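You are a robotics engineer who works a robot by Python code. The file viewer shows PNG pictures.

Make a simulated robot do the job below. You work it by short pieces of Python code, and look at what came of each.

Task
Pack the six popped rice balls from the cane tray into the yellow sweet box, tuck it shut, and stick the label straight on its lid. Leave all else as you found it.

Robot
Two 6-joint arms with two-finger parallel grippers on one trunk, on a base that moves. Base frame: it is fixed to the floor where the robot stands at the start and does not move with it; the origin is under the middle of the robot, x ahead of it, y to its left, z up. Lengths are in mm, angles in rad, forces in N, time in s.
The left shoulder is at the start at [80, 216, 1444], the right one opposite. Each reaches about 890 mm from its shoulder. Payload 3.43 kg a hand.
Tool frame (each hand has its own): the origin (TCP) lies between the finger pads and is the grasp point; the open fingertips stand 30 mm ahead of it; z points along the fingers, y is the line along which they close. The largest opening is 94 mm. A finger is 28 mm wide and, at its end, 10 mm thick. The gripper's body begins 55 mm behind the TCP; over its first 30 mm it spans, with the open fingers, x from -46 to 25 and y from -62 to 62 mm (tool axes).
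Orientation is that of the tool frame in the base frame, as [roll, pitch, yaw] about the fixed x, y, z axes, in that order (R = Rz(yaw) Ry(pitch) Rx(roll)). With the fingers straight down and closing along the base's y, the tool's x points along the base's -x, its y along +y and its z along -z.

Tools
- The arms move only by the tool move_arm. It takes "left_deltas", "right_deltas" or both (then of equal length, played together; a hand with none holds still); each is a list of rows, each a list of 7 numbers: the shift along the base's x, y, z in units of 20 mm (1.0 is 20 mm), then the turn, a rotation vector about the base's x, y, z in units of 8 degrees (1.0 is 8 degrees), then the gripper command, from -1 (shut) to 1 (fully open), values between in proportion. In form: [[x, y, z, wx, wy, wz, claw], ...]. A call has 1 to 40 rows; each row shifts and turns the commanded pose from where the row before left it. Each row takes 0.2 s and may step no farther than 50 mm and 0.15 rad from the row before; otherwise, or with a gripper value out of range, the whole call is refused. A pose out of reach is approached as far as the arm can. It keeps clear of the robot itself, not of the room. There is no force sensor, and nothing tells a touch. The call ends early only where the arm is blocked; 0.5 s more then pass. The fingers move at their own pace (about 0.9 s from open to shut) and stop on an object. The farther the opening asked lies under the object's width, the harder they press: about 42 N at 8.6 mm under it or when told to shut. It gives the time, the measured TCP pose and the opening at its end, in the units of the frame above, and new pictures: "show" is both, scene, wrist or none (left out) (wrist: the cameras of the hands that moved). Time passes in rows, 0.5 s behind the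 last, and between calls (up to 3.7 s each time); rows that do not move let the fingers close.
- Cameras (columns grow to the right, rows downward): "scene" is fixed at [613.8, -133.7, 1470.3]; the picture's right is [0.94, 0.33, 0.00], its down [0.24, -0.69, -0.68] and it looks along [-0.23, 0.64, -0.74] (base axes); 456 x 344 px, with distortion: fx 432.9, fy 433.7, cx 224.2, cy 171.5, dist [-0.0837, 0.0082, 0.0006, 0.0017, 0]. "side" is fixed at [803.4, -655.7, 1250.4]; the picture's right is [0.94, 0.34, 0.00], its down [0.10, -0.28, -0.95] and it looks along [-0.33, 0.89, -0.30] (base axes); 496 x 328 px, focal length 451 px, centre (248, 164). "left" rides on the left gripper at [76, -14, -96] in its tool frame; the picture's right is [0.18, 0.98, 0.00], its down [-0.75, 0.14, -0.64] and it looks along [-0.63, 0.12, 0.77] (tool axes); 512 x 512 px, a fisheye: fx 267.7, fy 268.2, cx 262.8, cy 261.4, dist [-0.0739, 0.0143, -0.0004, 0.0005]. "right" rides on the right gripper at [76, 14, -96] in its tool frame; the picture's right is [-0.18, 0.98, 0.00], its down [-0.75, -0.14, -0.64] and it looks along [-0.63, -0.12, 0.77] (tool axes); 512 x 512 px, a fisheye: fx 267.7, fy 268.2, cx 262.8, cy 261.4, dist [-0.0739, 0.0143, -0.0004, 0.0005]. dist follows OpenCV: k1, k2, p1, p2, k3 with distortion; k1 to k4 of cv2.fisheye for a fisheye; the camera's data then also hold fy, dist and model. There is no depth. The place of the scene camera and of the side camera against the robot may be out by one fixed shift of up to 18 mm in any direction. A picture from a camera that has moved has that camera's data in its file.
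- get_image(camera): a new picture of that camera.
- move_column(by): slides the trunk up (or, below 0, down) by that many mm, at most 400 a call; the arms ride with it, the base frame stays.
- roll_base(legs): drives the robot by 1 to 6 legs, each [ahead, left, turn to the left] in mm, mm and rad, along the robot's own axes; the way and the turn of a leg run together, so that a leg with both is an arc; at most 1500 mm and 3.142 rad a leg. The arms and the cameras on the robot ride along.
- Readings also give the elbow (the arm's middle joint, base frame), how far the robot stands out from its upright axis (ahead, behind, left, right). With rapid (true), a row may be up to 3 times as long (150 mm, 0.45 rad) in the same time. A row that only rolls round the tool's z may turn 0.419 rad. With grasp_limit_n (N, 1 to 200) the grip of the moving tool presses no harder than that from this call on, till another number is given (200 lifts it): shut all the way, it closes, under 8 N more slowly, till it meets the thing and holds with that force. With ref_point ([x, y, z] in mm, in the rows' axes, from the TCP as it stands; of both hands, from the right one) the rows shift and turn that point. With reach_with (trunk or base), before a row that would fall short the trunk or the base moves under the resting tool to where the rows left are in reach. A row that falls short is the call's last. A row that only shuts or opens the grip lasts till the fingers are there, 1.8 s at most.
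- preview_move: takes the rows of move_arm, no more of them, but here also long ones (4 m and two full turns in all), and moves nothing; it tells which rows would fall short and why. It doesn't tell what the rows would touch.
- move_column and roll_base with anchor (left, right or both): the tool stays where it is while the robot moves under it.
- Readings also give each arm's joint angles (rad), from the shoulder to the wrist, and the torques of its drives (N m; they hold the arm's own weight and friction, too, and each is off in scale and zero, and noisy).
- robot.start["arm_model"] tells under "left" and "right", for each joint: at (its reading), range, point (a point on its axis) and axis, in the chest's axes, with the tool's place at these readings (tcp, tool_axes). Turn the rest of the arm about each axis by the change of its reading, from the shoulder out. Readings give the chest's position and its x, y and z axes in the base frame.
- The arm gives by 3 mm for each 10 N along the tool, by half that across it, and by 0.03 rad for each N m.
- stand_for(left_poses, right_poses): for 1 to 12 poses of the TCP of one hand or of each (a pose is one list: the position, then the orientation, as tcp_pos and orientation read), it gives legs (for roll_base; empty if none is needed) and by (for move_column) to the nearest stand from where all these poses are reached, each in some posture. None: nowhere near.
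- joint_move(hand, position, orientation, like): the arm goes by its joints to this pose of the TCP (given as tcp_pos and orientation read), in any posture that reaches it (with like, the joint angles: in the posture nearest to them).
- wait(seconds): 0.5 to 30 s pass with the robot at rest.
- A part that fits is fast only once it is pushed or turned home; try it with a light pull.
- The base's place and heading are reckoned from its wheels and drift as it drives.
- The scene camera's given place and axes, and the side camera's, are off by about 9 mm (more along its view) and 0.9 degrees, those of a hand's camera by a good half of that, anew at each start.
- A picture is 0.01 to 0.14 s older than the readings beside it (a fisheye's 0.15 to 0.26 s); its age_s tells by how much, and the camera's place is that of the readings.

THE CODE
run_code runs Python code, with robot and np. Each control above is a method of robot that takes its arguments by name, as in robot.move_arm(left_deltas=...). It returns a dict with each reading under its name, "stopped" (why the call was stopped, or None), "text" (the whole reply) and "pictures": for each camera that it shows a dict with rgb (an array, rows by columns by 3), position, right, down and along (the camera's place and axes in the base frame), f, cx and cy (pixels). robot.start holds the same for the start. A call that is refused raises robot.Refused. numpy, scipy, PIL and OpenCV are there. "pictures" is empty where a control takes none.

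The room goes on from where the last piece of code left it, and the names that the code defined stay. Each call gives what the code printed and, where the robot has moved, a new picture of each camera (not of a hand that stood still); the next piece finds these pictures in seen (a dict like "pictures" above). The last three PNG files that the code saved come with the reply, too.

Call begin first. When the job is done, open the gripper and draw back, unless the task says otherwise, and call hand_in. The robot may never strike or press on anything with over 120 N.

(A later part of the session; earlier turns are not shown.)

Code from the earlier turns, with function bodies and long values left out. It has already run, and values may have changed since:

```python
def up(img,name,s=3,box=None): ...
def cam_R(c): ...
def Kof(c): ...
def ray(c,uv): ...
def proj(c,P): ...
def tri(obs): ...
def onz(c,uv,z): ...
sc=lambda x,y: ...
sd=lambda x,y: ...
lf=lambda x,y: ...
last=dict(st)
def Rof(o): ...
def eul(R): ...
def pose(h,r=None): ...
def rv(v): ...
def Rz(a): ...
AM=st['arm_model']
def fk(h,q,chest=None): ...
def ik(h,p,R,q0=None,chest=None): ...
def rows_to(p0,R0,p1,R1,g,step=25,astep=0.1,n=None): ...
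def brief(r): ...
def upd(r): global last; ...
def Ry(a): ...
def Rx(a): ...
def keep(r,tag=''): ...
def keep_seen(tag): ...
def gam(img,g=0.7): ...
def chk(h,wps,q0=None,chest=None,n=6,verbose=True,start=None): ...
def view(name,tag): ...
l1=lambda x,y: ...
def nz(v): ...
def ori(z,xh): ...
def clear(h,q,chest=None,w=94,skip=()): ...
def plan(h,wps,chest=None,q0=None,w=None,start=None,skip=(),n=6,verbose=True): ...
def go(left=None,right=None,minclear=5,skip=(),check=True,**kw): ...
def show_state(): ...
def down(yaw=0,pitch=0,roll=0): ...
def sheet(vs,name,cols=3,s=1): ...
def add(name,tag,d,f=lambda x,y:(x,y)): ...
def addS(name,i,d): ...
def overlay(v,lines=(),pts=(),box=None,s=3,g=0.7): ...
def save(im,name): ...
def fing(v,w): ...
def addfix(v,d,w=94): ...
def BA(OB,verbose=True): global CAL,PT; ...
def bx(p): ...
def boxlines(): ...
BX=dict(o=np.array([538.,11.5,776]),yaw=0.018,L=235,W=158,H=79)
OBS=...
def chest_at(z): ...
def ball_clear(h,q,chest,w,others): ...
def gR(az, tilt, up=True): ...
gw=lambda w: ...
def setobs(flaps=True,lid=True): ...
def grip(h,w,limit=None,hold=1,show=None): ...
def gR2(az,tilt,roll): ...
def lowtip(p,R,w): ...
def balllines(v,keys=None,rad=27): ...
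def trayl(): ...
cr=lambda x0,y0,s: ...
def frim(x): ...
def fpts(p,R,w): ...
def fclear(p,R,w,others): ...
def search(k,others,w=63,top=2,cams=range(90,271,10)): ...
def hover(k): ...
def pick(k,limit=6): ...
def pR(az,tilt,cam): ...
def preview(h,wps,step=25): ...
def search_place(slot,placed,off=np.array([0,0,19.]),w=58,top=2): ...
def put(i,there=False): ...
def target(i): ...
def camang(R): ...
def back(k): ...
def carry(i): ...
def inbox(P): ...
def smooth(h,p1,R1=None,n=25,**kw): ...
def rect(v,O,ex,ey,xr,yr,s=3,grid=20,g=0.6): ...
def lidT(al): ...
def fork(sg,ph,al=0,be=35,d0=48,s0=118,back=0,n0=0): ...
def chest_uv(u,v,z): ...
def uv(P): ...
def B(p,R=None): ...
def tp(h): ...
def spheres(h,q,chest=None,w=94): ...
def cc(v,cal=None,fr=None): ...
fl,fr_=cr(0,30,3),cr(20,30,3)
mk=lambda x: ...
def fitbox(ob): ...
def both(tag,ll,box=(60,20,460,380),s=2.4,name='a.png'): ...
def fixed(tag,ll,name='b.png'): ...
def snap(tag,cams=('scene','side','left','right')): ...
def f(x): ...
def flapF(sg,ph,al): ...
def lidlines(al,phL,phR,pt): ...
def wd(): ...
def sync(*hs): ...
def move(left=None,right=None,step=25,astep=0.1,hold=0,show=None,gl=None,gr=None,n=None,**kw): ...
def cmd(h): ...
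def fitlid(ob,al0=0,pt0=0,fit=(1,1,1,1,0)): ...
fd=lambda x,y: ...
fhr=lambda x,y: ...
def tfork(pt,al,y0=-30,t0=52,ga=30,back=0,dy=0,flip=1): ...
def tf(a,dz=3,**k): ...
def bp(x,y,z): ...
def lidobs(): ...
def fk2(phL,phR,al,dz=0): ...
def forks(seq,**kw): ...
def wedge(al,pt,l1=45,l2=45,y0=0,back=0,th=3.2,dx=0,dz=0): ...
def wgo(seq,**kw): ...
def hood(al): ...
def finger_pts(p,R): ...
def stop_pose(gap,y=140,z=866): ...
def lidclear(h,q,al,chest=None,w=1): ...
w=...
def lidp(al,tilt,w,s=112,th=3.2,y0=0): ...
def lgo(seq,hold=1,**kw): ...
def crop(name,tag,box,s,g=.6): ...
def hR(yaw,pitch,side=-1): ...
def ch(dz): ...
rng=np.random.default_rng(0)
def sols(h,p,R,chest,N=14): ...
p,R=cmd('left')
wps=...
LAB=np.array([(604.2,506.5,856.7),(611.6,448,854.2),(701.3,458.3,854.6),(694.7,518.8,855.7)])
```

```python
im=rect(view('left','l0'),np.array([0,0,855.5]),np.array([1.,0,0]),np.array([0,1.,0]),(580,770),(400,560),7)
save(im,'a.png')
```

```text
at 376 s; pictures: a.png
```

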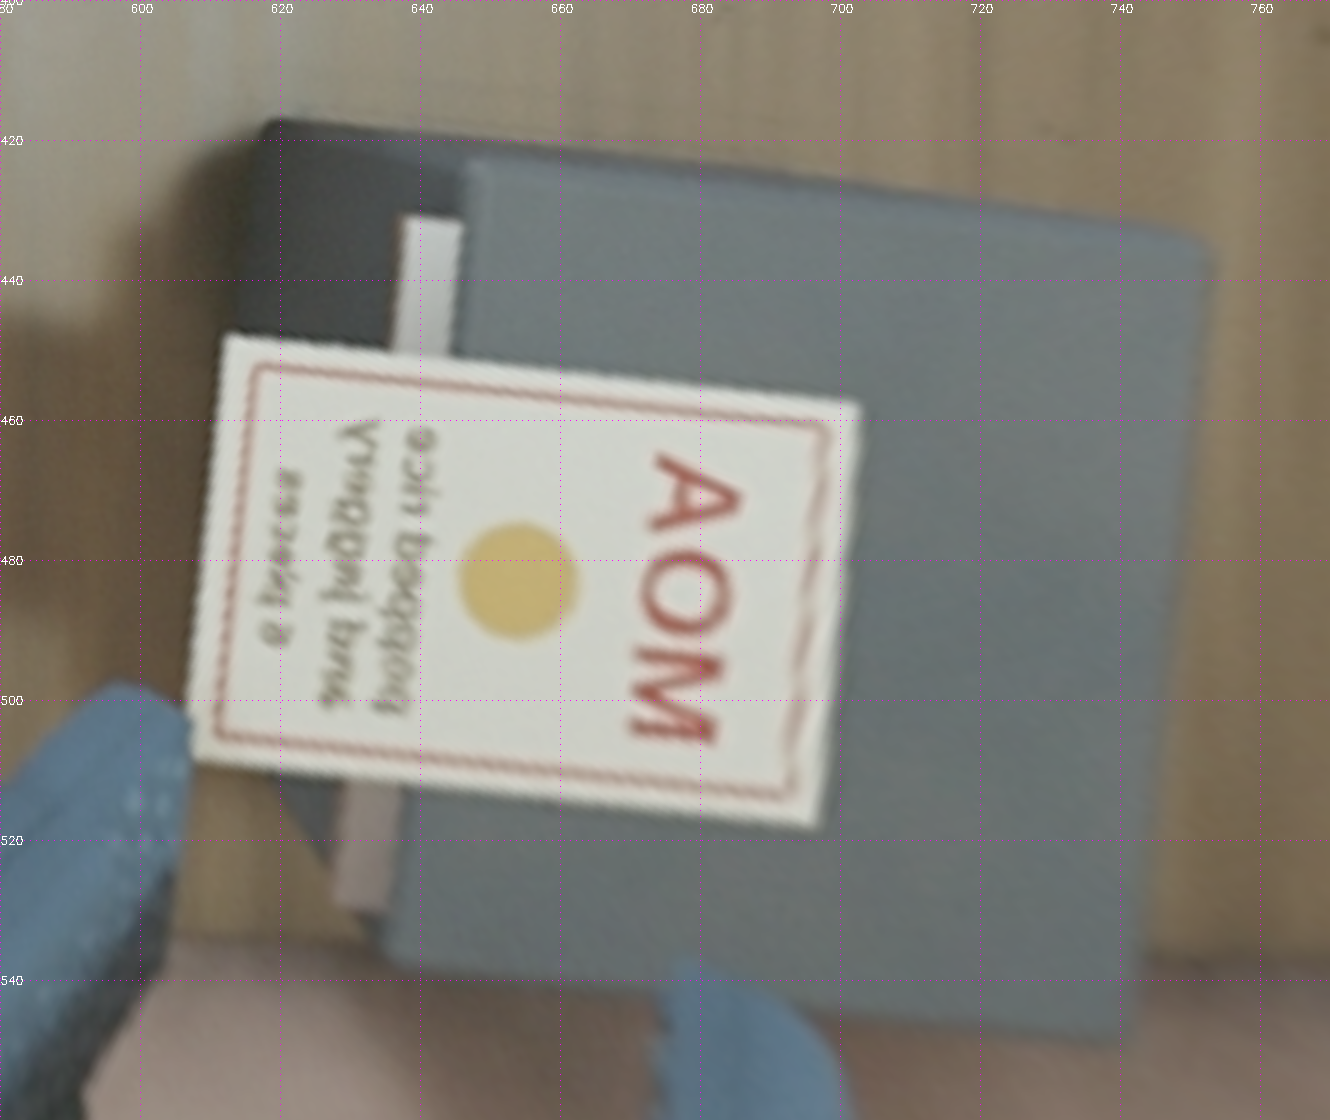

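```python
LY=0.107; le=np.array([np.cos(LY),np.sin(LY),0]); LN=np.array([609,477.8,856.5])
def lp(d,pit,dz=0,dv=0):
    R=hR(LY,np.radians(pit)); tip=LN+le*d+[0,0,dz]+dv*np.array([-np.sin(LY),np.cos(LY),0]); return (tip-R[:,2]*30,R)
OBS['disp']=([628,420,777],[755,548,857])
wps=[lp(-35,35,35),lp(-30,20,12),lp(-25,10,4),lp(-20,2,0)]
plan('left',wps,w=30)
print(preview('left',wps))
```

```text
left 0 [0.41, -0.25, 0.0, 2.17, 0.31, -1.0, 1.22] [('finger/disp', 50), ('body/wallL', 60), ('wrist/wallL', 70)]
left 1 [0.44, -0.33, 0.0, 1.99, 0.65, -0.55, 0.87] [('finger/disp', 51), ('body/table', 68), ('finger/table', 69)]
left 2 [0.45, -0.34, 0.0, 1.84, 1.25, -0.37, 0.28] [('body/table', 40), ('finger/disp', 45), ('finger/table', 59)]
left 3 [0.45, -0.31, 0.0, 1.7, 1.94, -0.38, -0.4] [('body/table', 21), ('finger/disp', 39), ('finger/table', 48)]
ik err 0.0
7 every row is in reach
None
at 376 s; pictures: scene, side
```

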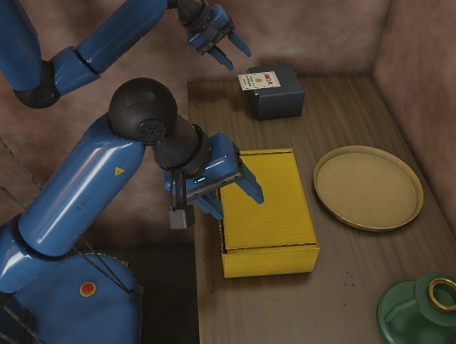

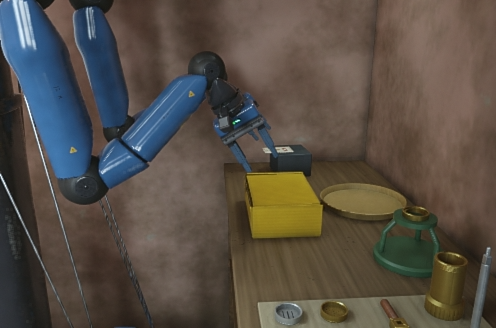

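```python
wps=[lp(-35,35,35),lp(-30,20,12),lp(-25,10,4),lp(-20,4,0)]
go(left=wps,gl=gw(30),step=20,astep=0.06,hold=1)
show_state()
snap('l1',('left','scene','side'))
LAB=np.array([(606,508,855.5),(612,447.5,855.5),(703,457.3,855.5),(696.7,518.3,855.5)])
a=overlay(view('left','l1'),[list(LAB)+[LAB[0]]],box=(150,60,370,300),s=4.5)
b=np.vstack([crop('side','l1',(200,120,320,180),8),crop('scene','l1',(180,45,300,120),8)])
save(np.hstack([a,b]),'a.png')
```

```text
left [559.3 472.9 857.3] z [0.99, 0.1, -0.06] x [0.1, -0.99, 0.0] w 30.0 q [0.45, -0.31, 0.0, 1.72, 1.81, -0.36, -0.27]
right [548.3  41.1 975.6] z [0.5, 0.1, -0.86] x [0.05, -0.99, -0.09] w 56.6 q [-0.32, 0.07, 0.0, 2.29, -0.07, -1.83, -1.3]
chest [  69.7  132.3 1313.5] t 379.0
at 379 s; pictures: scene, left, side, a.png
```

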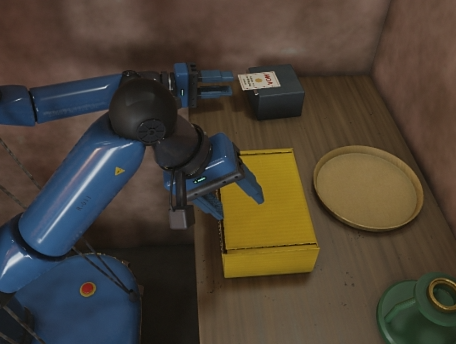

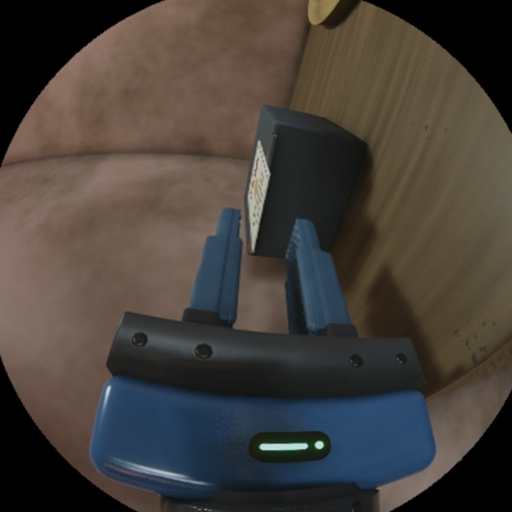

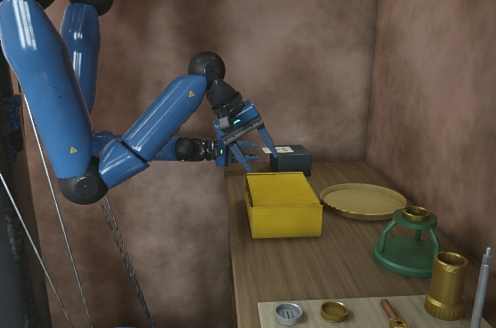

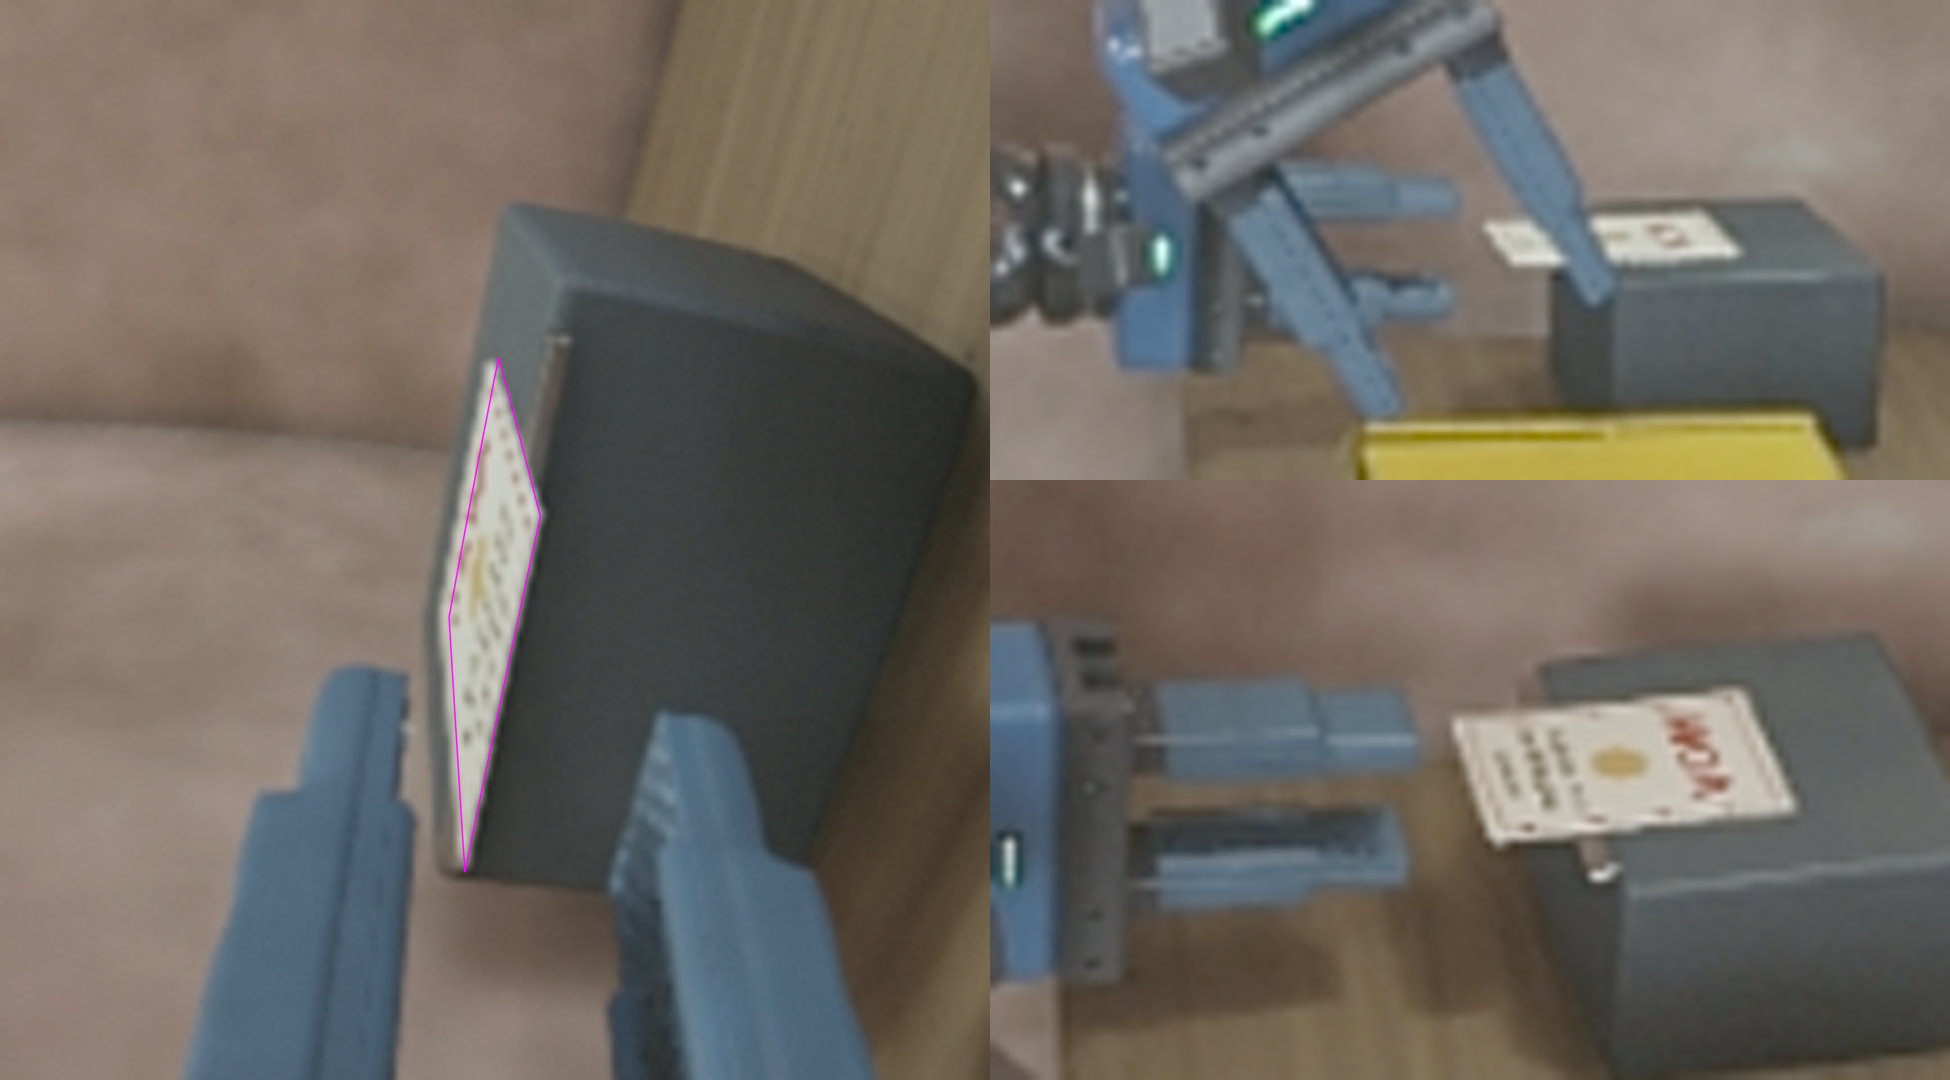

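```python
LN=np.array([609,477.8,856.0])
go(left=[lp(0,2,0),lp(14,1,0)],gl=gw(20),step=10,astep=0.06,hold=1)
show_state()
snap('l2',('left','scene','side'))
p,R=tp('left'); w=last['left_gripper_width']
fl=[[p+R@np.array([14,s*w/2,10]),p+R@np.array([14,s*w/2,30]),p+R@np.array([-14,s*w/2,30])] for s in(-1,0,1)]
a=overlay(view('left','l2'),[list(LAB)+[LAB[0]]]+fl,box=(150,60,370,300),s=4.5)
b=np.vstack([crop('side','l2',(200,120,320,180),8),crop('scene','l2',(180,45,300,120),8)])
save(np.hstack([a,b]),'a.png')
```

```text
left 0 [0.42, -0.26, 0.0, 1.66, 1.94, -0.35, -0.41] [('finger/disp', 19), ('body/table', 20), ('finger/table', 48)]
left 1 [0.4, -0.22, 0.0, 1.61, 2.03, -0.34, -0.49] [('finger/disp', 5), ('body/table', 19), ('wrist/table', 43)]
ik err 0.0
Traceback (most recent call last):
  File "code103", line 2, in <module>
    go(left=[lp(0,2,0),lp(14,1,0)],gl=gw(20),step=10,astep=0.06,hold=1)
    ~~^^^^^^^^^^^^^^^^^^^^^^^^^^^^^^^^^^^^^^^^^^^^^^^^^^^^^^^^^^^^^^^^^
  File "code10", line 56, in go
    plan(h,wps,skip=skip); raise RuntimeError(f'plan not ok {h} ik {e:.1f} clear {wc:.0f}')
                           ^^^^^^^^^^^^^^^^^^^^^^^^^^^^^^^^^^^^^^^^^^^^^^^^^^^^^^^^^^^^^^^^
RuntimeError: plan not ok left ik 0.0 clear 5
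at 379 s; pictures: none, as the robot has not moved
```

```python
go(left=[lp(0,2,0),lp(14,1,0)],gl=gw(20),step=10,astep=0.06,hold=1,minclear=3)
show_state()
snap('l2',('left','scene','side'))
def lshow(tag,extra=[]):
    p,R=tp('left'); w=last['left_gripper_width']
    fl=[[p+R@np.array([14,s*w/2,10]),p+R@np.array([14,s*w/2,30]),p+R@np.array([-14,s*w/2,30])] for s in(-1,0,1)]
    a=overlay(view('left',tag),extra+fl,box=(150,60,370,300),s=4.5)
    b=np.vstack([crop('side',tag,(200,120,320,180),8),crop('scene',tag,(180,45,300,120),8)])
    save(np.hstack([a,b]),'a.png')
lshow('l2',[list(LAB)+[LAB[0]]])
```

```text
left [592.8 475.7 854.6] z [0.99, 0.1, -0.02] x [0.1, -0.99, -0.0] w 19.8 q [0.4, -0.22, 0.0, 1.61, 2.04, -0.35, -0.5]
right [548.1  41.  975.7] z [0.5, 0.1, -0.86] x [0.05, -0.99, -0.09] w 56.6 q [-0.32, 0.07, 0.0, 2.29, -0.07, -1.83, -1.3]
chest [  69.5  132.2 1313.5] t 381.3
at 381 s; pictures: scene, left, side, a.png
```

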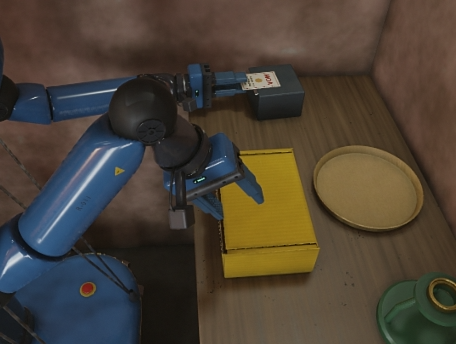

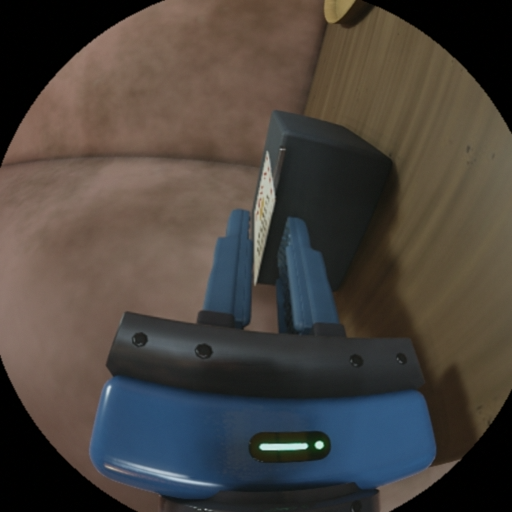

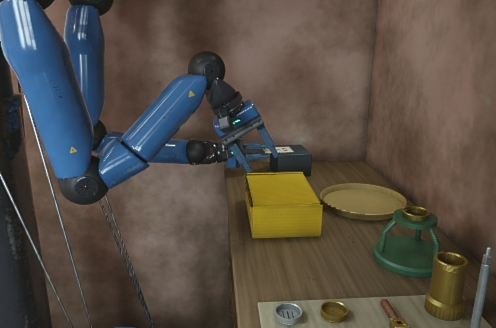

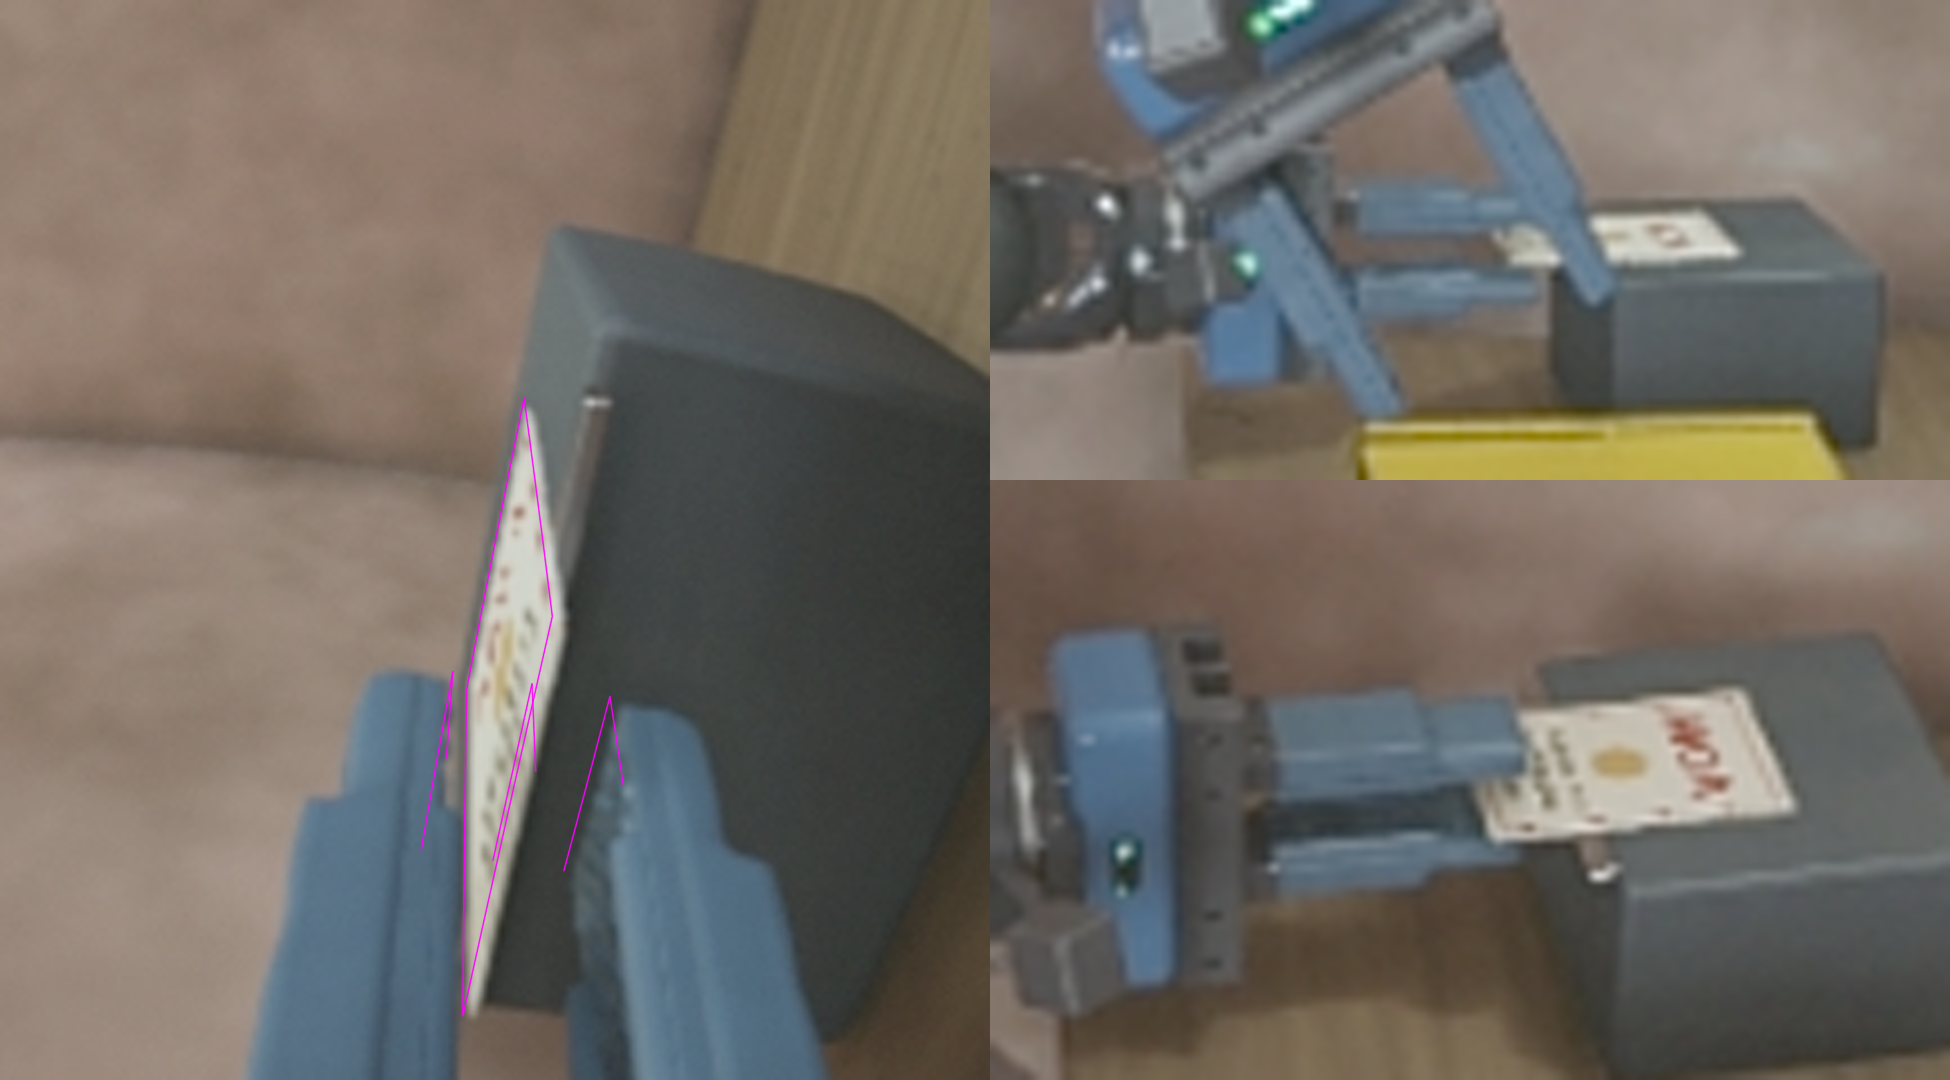

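```python
grip('left',0,30,3) if False else None
p,R=cmd('left')
r=go(left=(p,R),check=False,gl=-1,hold=5,grasp_limit_n=30)
print(last['left_gripper_width'])
snap('l3',('left','scene','side'))
r=go(left=(p+[0,0,12]-le*2,R),check=False,step=4,hold=2)
show_state()
snap('l4',('left','scene','side'))
lshow('l4')
```

```text
0.1
left [591.1 476.1 866.4] z [0.99, 0.1, -0.02] x [0.1, -0.99, -0.0] w 0.1 q [0.41, -0.23, 0.0, 1.66, 1.94, -0.34, -0.4]
right [548.1  41.  975.8] z [0.5, 0.1, -0.86] x [0.05, -0.99, -0.09] w 56.6 q [-0.32, 0.07, 0.0, 2.29, -0.07, -1.83, -1.3]
chest [  69.5  132.2 1313.5] t 384.5
at 385 s; pictures: scene, left, side, a.png
```

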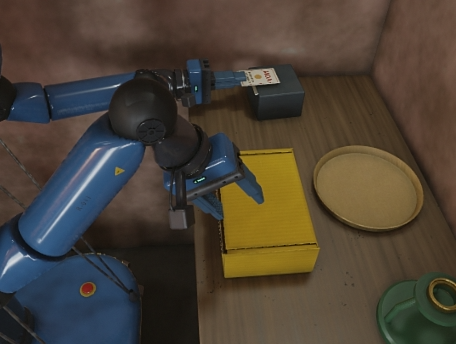

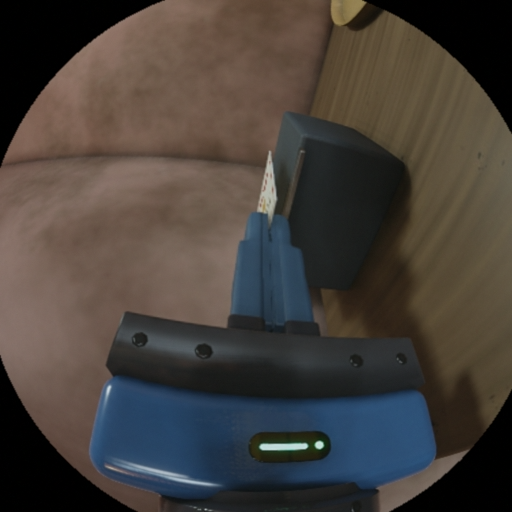

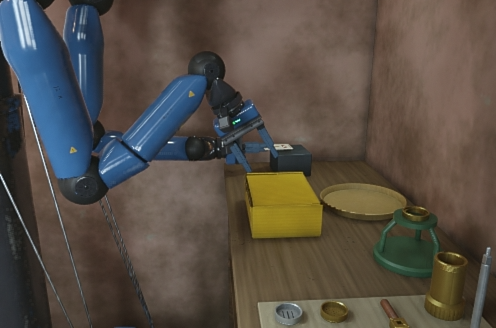

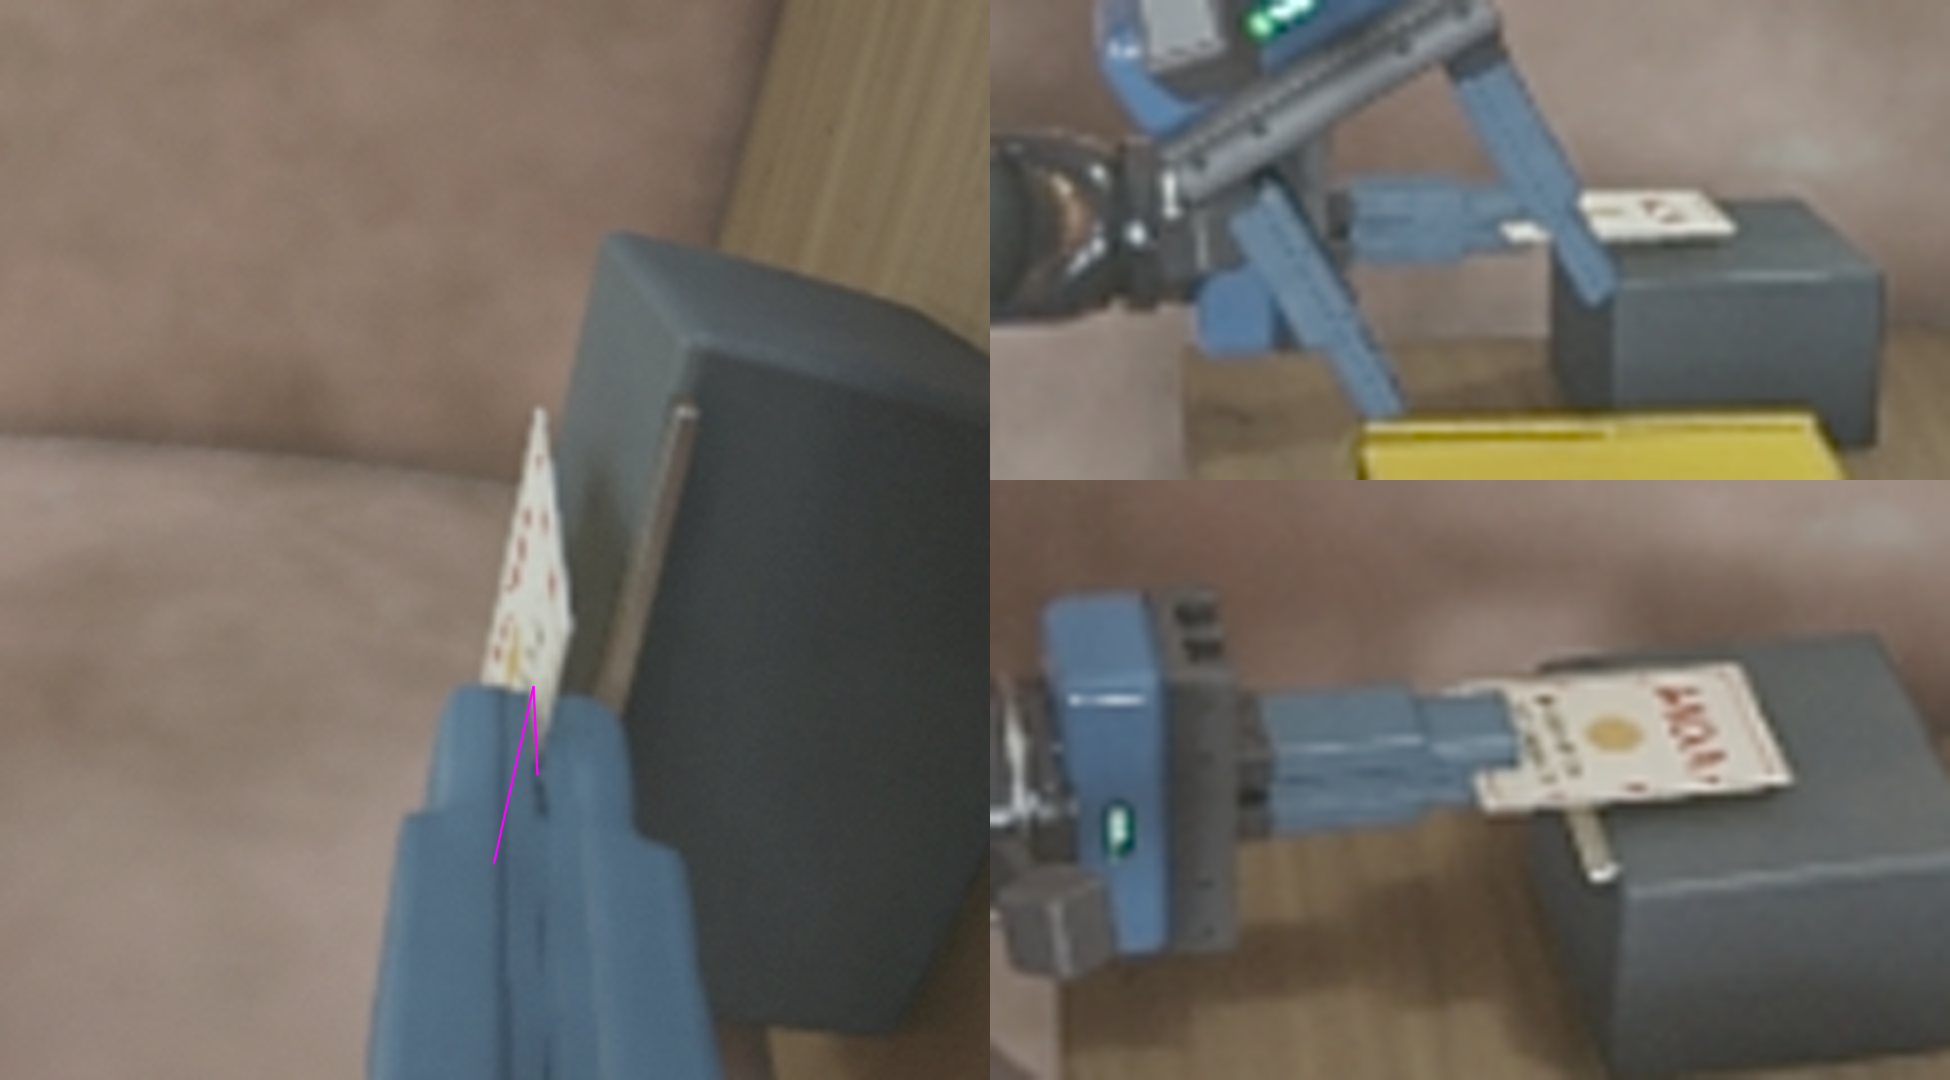

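```python
def armgap(ql,qr,wl=1,wr=1,chest=None,k=3):
    A=spheres('left',ql,chest,wl); Bq=spheres('right',qr,chest,wr); res={}
    for n,p,r in A:
        for m,q,s in Bq:
            d=np.linalg.norm(p-q)-r-s
            if d<res.get((n,m),1e9): res[(n,m)]=d
    return [(a+'/'+b,round(d)) for (a,b),d in sorted(res.items(),key=lambda x:x[1])[:k]]
def lay(h,pit,yaw=None,x=122,y=116.5,far=106):
    R=hR(BX['yaw'] if yaw is None else yaw,np.radians(pit)); return (bp(x,y,82+h)-R[:,2]*far,R)
p,R=cmd('left')
wl=[(p+[-10,0,35],hR(LY,np.radians(12))),(p+[-10,-30,70],hR(0.08,np.radians(30))),(np.array([570,300,945.]),hR(0.04,np.radians(32))),lay(40,30),lay(30,16),lay(0,12)]
e,c,QL=plan('left',wl,w=1,skip=('bfront',))
Rp=ori([0.15,0.5,-0.85],[0,-1,0])
wr=[(np.array([620,-20,985.]),ori([0.35,0.3,-0.88],[0,-1,0])),(bp(116,116,82)-Rp[:,2]*30+[0,-40,70],Rp),(bp(116,116,82)-Rp[:,2]*30,Rp)]
e,c,QR=plan('right',wr,w=1)
for i in(3,4,5):
    for j in range(3): print(i,j,armgap(QL[i*6+5],QR[j*6+5]))
```

```text
left 0 [0.42, -0.27, 0.0, 1.93, 0.81, -0.43, 0.74] [('finger/disp', 11), ('body/table', 37), ('wrist/table', 63)]
left 1 [0.31, -0.2, 0.0, 2.17, 0.25, -0.95, 1.31] [('finger/disp', 42), ('body/wallL', 83), ('body/table', 89)]
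left 2 [-0.23, -0.23, 0.0, 2.24, -0.26, -1.03, 1.84] [('finger/disp', 67), ('finger/top', 76), ('finger/bL', 77)]
left 3 [-0.51, 0.25, 0.0, 0.3, -1.05, -0.12, 3.0] [('cam/table', -24), ('wrist/table', -23), ('body/table', -12)]
left 4 [-0.51, 0.22, 0.0, 0.33, -1.09, -0.11, 3.0] [('body/table', -6), ('finger/table', 0), ('wrist/table', 40)]
left 5 [-0.51, 0.21, 0.0, 0.33, -1.1, -0.11, 3.0] [('body/table', 0), ('finger/table', 7), ('wrist/table', 48)]
ik err 448.2
right 0 [0.01, 0.29, 0.0, 2.03, 0.33, -1.92, -1.45] [('finger/top', 89), ('finger/bR', 91), ('finger/bfront', 94)]
right 1 [-0.24, 0.34, 0.0, 0.22, 0.81, -0.23, -2.06] [('fore/table', -50), ('wrist/table', -45), ('cam/table', -24)]
right 2 [-0.32, 0.32, 0.0, 0.22, 0.78, -0.2, -1.97] [('body/table', -12), ('finger/table', -9), ('wrist/table', -7)]
ik err 437.0
3 0 [('fore/upper', 255), ('upper/upper', 256), ('fore/fore', 263)]
3 1 [('cam/body', 46), ('cam/wrist', 63), ('cam/finger', 92)]
3 2 [('cam/body', 32), ('cam/wrist', 39), ('cam/finger', 73)]
4 0 [('fore/upper', 261), ('upper/upper', 262), ('fore/fore', 269)]
4 1 [('cam/body', 49), ('cam/wrist', 70), ('cam/finger', 98)]
4 2 [('cam/body', 32), ('cam/wrist', 46), ('cam/finger', 78)]
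5 0 [('fore/upper', 264), ('upper/upper', 265), ('fore/fore', 272)]
5 1 [('cam/body', 53), ('cam/wrist', 76), ('cam/finger', 103)]
5 2 [('cam/body', 34), ('cam/wrist', 52), ('cam/finger', 82)]
at 385 s; pictures: none, as the robot has not moved
```

```python
def lay(h,pit,yaw=None,x=122,y=116.5,far=106):
    R=hR(BX['yaw'] if yaw is None else yaw,np.radians(pit)); return (bx((x,y,82+h))-R[:,2]*far,R)
p,R=cmd('left')
wl=[(p+[-10,0,35],hR(LY,np.radians(12))),(p+[-10,-30,70],hR(0.08,np.radians(30))),(np.array([570,300,945.]),hR(0.04,np.radians(32))),lay(40,30),lay(30,16),lay(0,12)]
e,c,QL=plan('left',wl,w=1,skip=('bfront',))
Rp=ori([0.15,0.5,-0.85],[0,-1,0])
wr=[(np.array([620,-20,975.]),ori([0.35,0.3,-0.88],[0,-1,0])),(bx((116,116,82))-Rp[:,2]*30+[0,-40,70],Rp),(bx((116,116,82))-Rp[:,2]*30,Rp)]
e,c,QR=plan('right',wr,w=1)
for i in(3,4,5):
    for j in range(3): print(i,j,armgap(QL[i*6+5],QR[j*6+5]))
```

```text
left 0 [0.42, -0.27, 0.0, 1.93, 0.81, -0.43, 0.74] [('finger/disp', 11), ('body/table', 37), ('wrist/table', 63)]
left 1 [0.31, -0.2, 0.0, 2.17, 0.25, -0.95, 1.31] [('finger/disp', 42), ('body/wallL', 83), ('body/table', 89)]
left 2 [-0.23, -0.23, 0.0, 2.24, -0.26, -1.03, 1.84] [('finger/disp', 67), ('finger/top', 76), ('finger/bL', 77)]
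left 3 [-0.75, -0.03, 0.0, 2.04, -0.69, -1.21, 2.3] [('finger/top', 66), ('finger/bL', 68), ('body/top', 83)]
left 4 [-0.81, -0.13, 0.0, 1.89, -1.06, -0.94, 2.67] [('finger/top', 41), ('body/top', 51), ('body/bL', 86)]
left 5 [-0.83, -0.14, 0.0, 1.74, -1.27, -0.87, 2.92] [('finger/top', 6), ('body/top', 44), ('body/table', 57)]
ik err 0.0
right 0 [0.01, 0.27, 0.0, 2.02, 0.32, -1.9, -1.46] [('finger/top', 87), ('finger/bR', 89), ('finger/bfront', 92)]
right 1 [-0.11, 0.41, 0.0, 1.7, 0.52, -1.83, -1.29] [('finger/top', 64), ('finger/bback', 74), ('finger/bR', 75)]
right 2 [-0.19, 0.37, 0.0, 1.54, 0.48, -1.62, -1.32] [('finger/top', -6), ('finger/bback', 25), ('cam/top', 50)]
ik err 0.0
3 0 [('cam/body', 47), ('cam/fore', 80), ('cam/wrist', 91)]
3 1 [('cam/fore', 31), ('body/body', 45), ('finger/finger', 50)]
3 2 [('cam/fore', -11), ('finger/body', -5), ('finger/finger', 37)]
4 0 [('cam/body', 84), ('cam/fore', 100), ('body/body', 112)]
4 1 [('cam/fore', 58), ('finger/finger', 61), ('body/body', 73)]
4 2 [('finger/body', 17), ('cam/fore', 18), ('finger/finger', 39)]
5 0 [('cam/body', 115), ('fore/upper', 118), ('cam/fore', 123)]
5 1 [('finger/finger', 78), ('cam/fore', 89), ('fore/upper', 95)]
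5 2 [('finger/finger', 44), ('finger/body', 51), ('cam/fore', 53)]
at 385 s; pictures: none, as the robot has not moved
```

```python
go(right=wr[0],gr=-1,step=25)
go(left=wl[:5],step=15,astep=0.05,skip=('bfront',),hold=1)
show_state()
snap('m0')
def labl(far=106):
    p,R=tp('left'); c=[p+R@np.array([x,0,z]) for x,z in((-30,far-90),(30,far-90),(30,far),(-30,far))]; return [c+[c[0]]]
both('m0',labl()+lidlines(90,90,90,90)[:1])
fixed('m0',labl())
```

```text
off cmd left [ 0.2 -1.1 -3.5] [-0.3  0.  -0.1]
left [557.9 128.8 913.7] z [0.96, 0.02, -0.28] x [0.02, -1.0, 0.01] w 0.1 q [-0.81, -0.13, 0.0, 1.89, -1.06, -0.94, 2.68]
right [619.  -21.  975.5] z [0.35, 0.31, -0.88] x [0.11, -0.95, -0.29] w 0.1 q [0.01, 0.28, 0.0, 2.02, 0.33, -1.9, -1.46]
chest [  69.7  132.1 1313.5] t 394.7
at 395 s; pictures: scene, right, left, side, a.png, b.png
```

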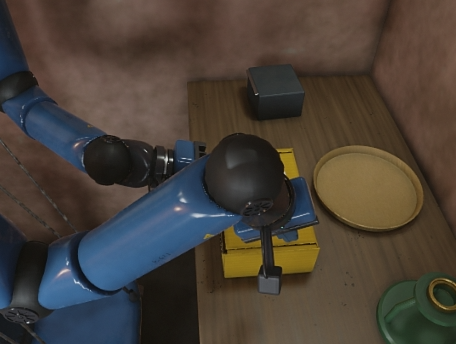

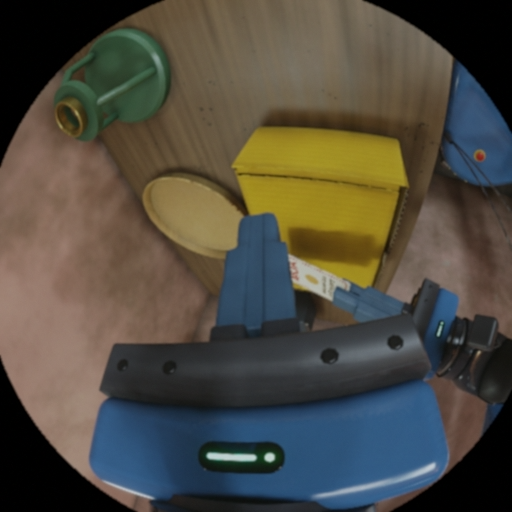

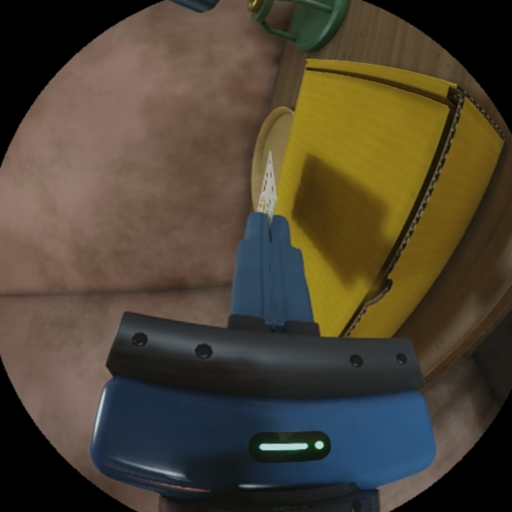

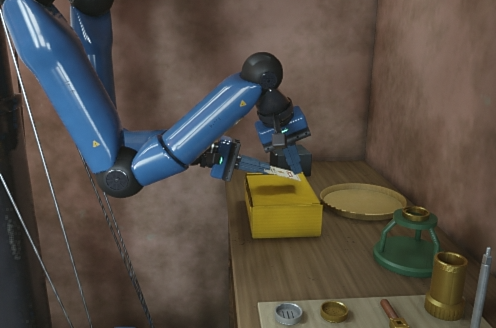

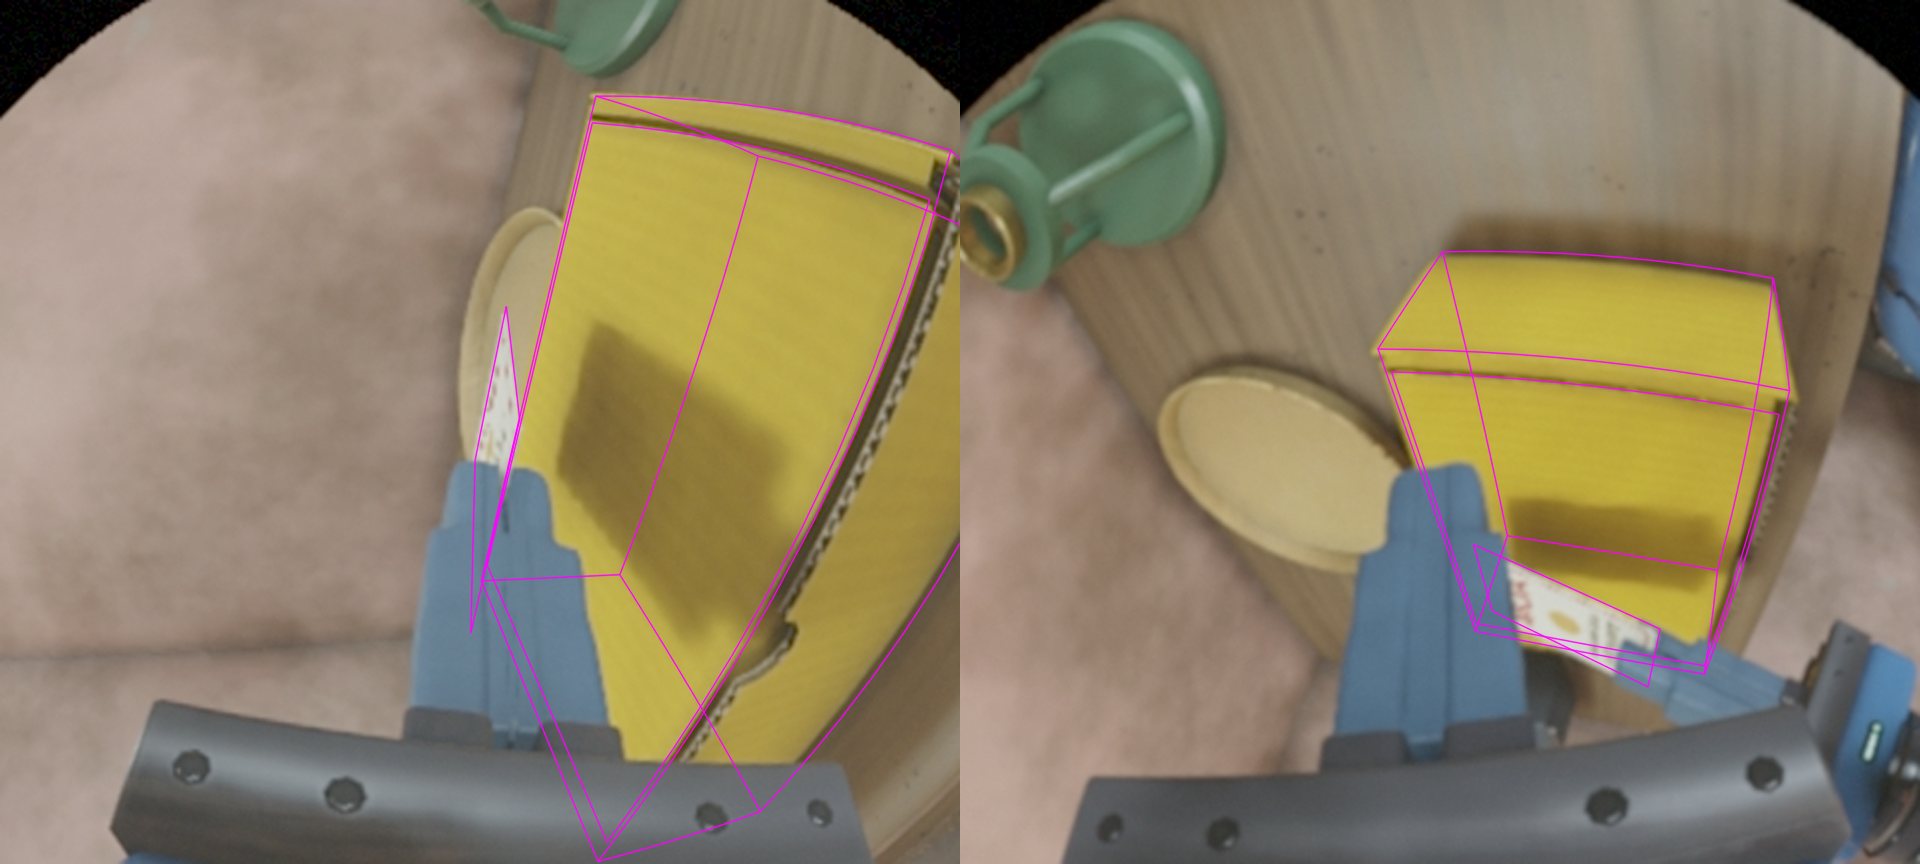

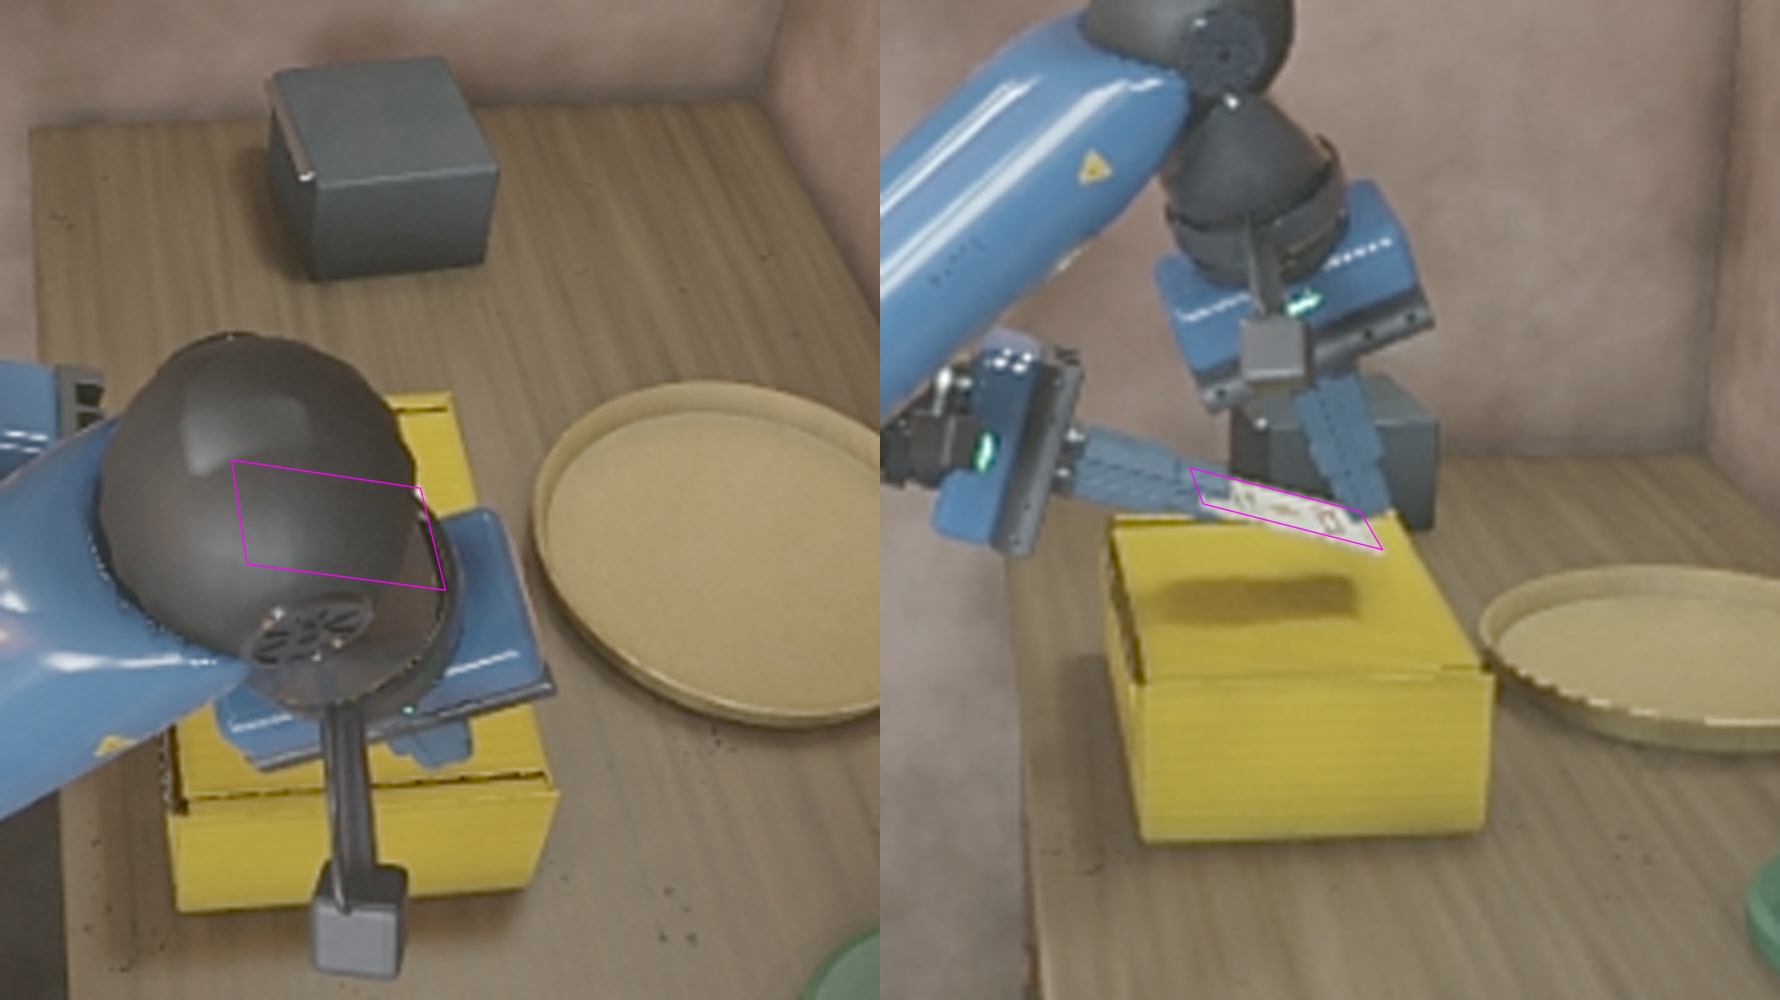

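```python
go(left=[lay(12,12.5)],step=8,astep=0.04,skip=('bfront',),hold=1)
Rv=ori([0.3,0.15,-0.94],[0,-1,0])
wr2=[(np.array([680,60,975.]),Rv),(np.array([680,160,965.]),Rv)]
e,c,QR=plan('right',wr2,w=1)
print([armgap(last['left_joint angles'],q,k=1) for q in QR])
```

```text
off cmd left [ 0.3 -0.2 -4. ] [-0.1 -0.1 -0.1]
right 0 [-0.23, 0.49, 0.0, 1.72, 0.08, -1.87, -1.32] [('finger/top', 86), ('finger/bR', 88), ('finger/bback', 88)]
right 1 [-0.42, 0.55, 0.0, 1.56, 0.01, -1.77, -1.16] [('finger/top', 76), ('finger/bback', 78), ('finger/bR', 96)]
ik err 0.0
[[('cam/fore', 108)], [('cam/fore', 99)], [('cam/fore', 91)], [('cam/fore', 84)], [('fore/upper', 77)], [('fore/upper', 71)], [('fore/upper', 65)], [('fore/upper', 59)], [('fore/upper', 54)], [('fore/upper', 49)], [('fore/upper', 44)], [('fore/upper', 40)]]
at 396 s; pictures: scene, left, side
```

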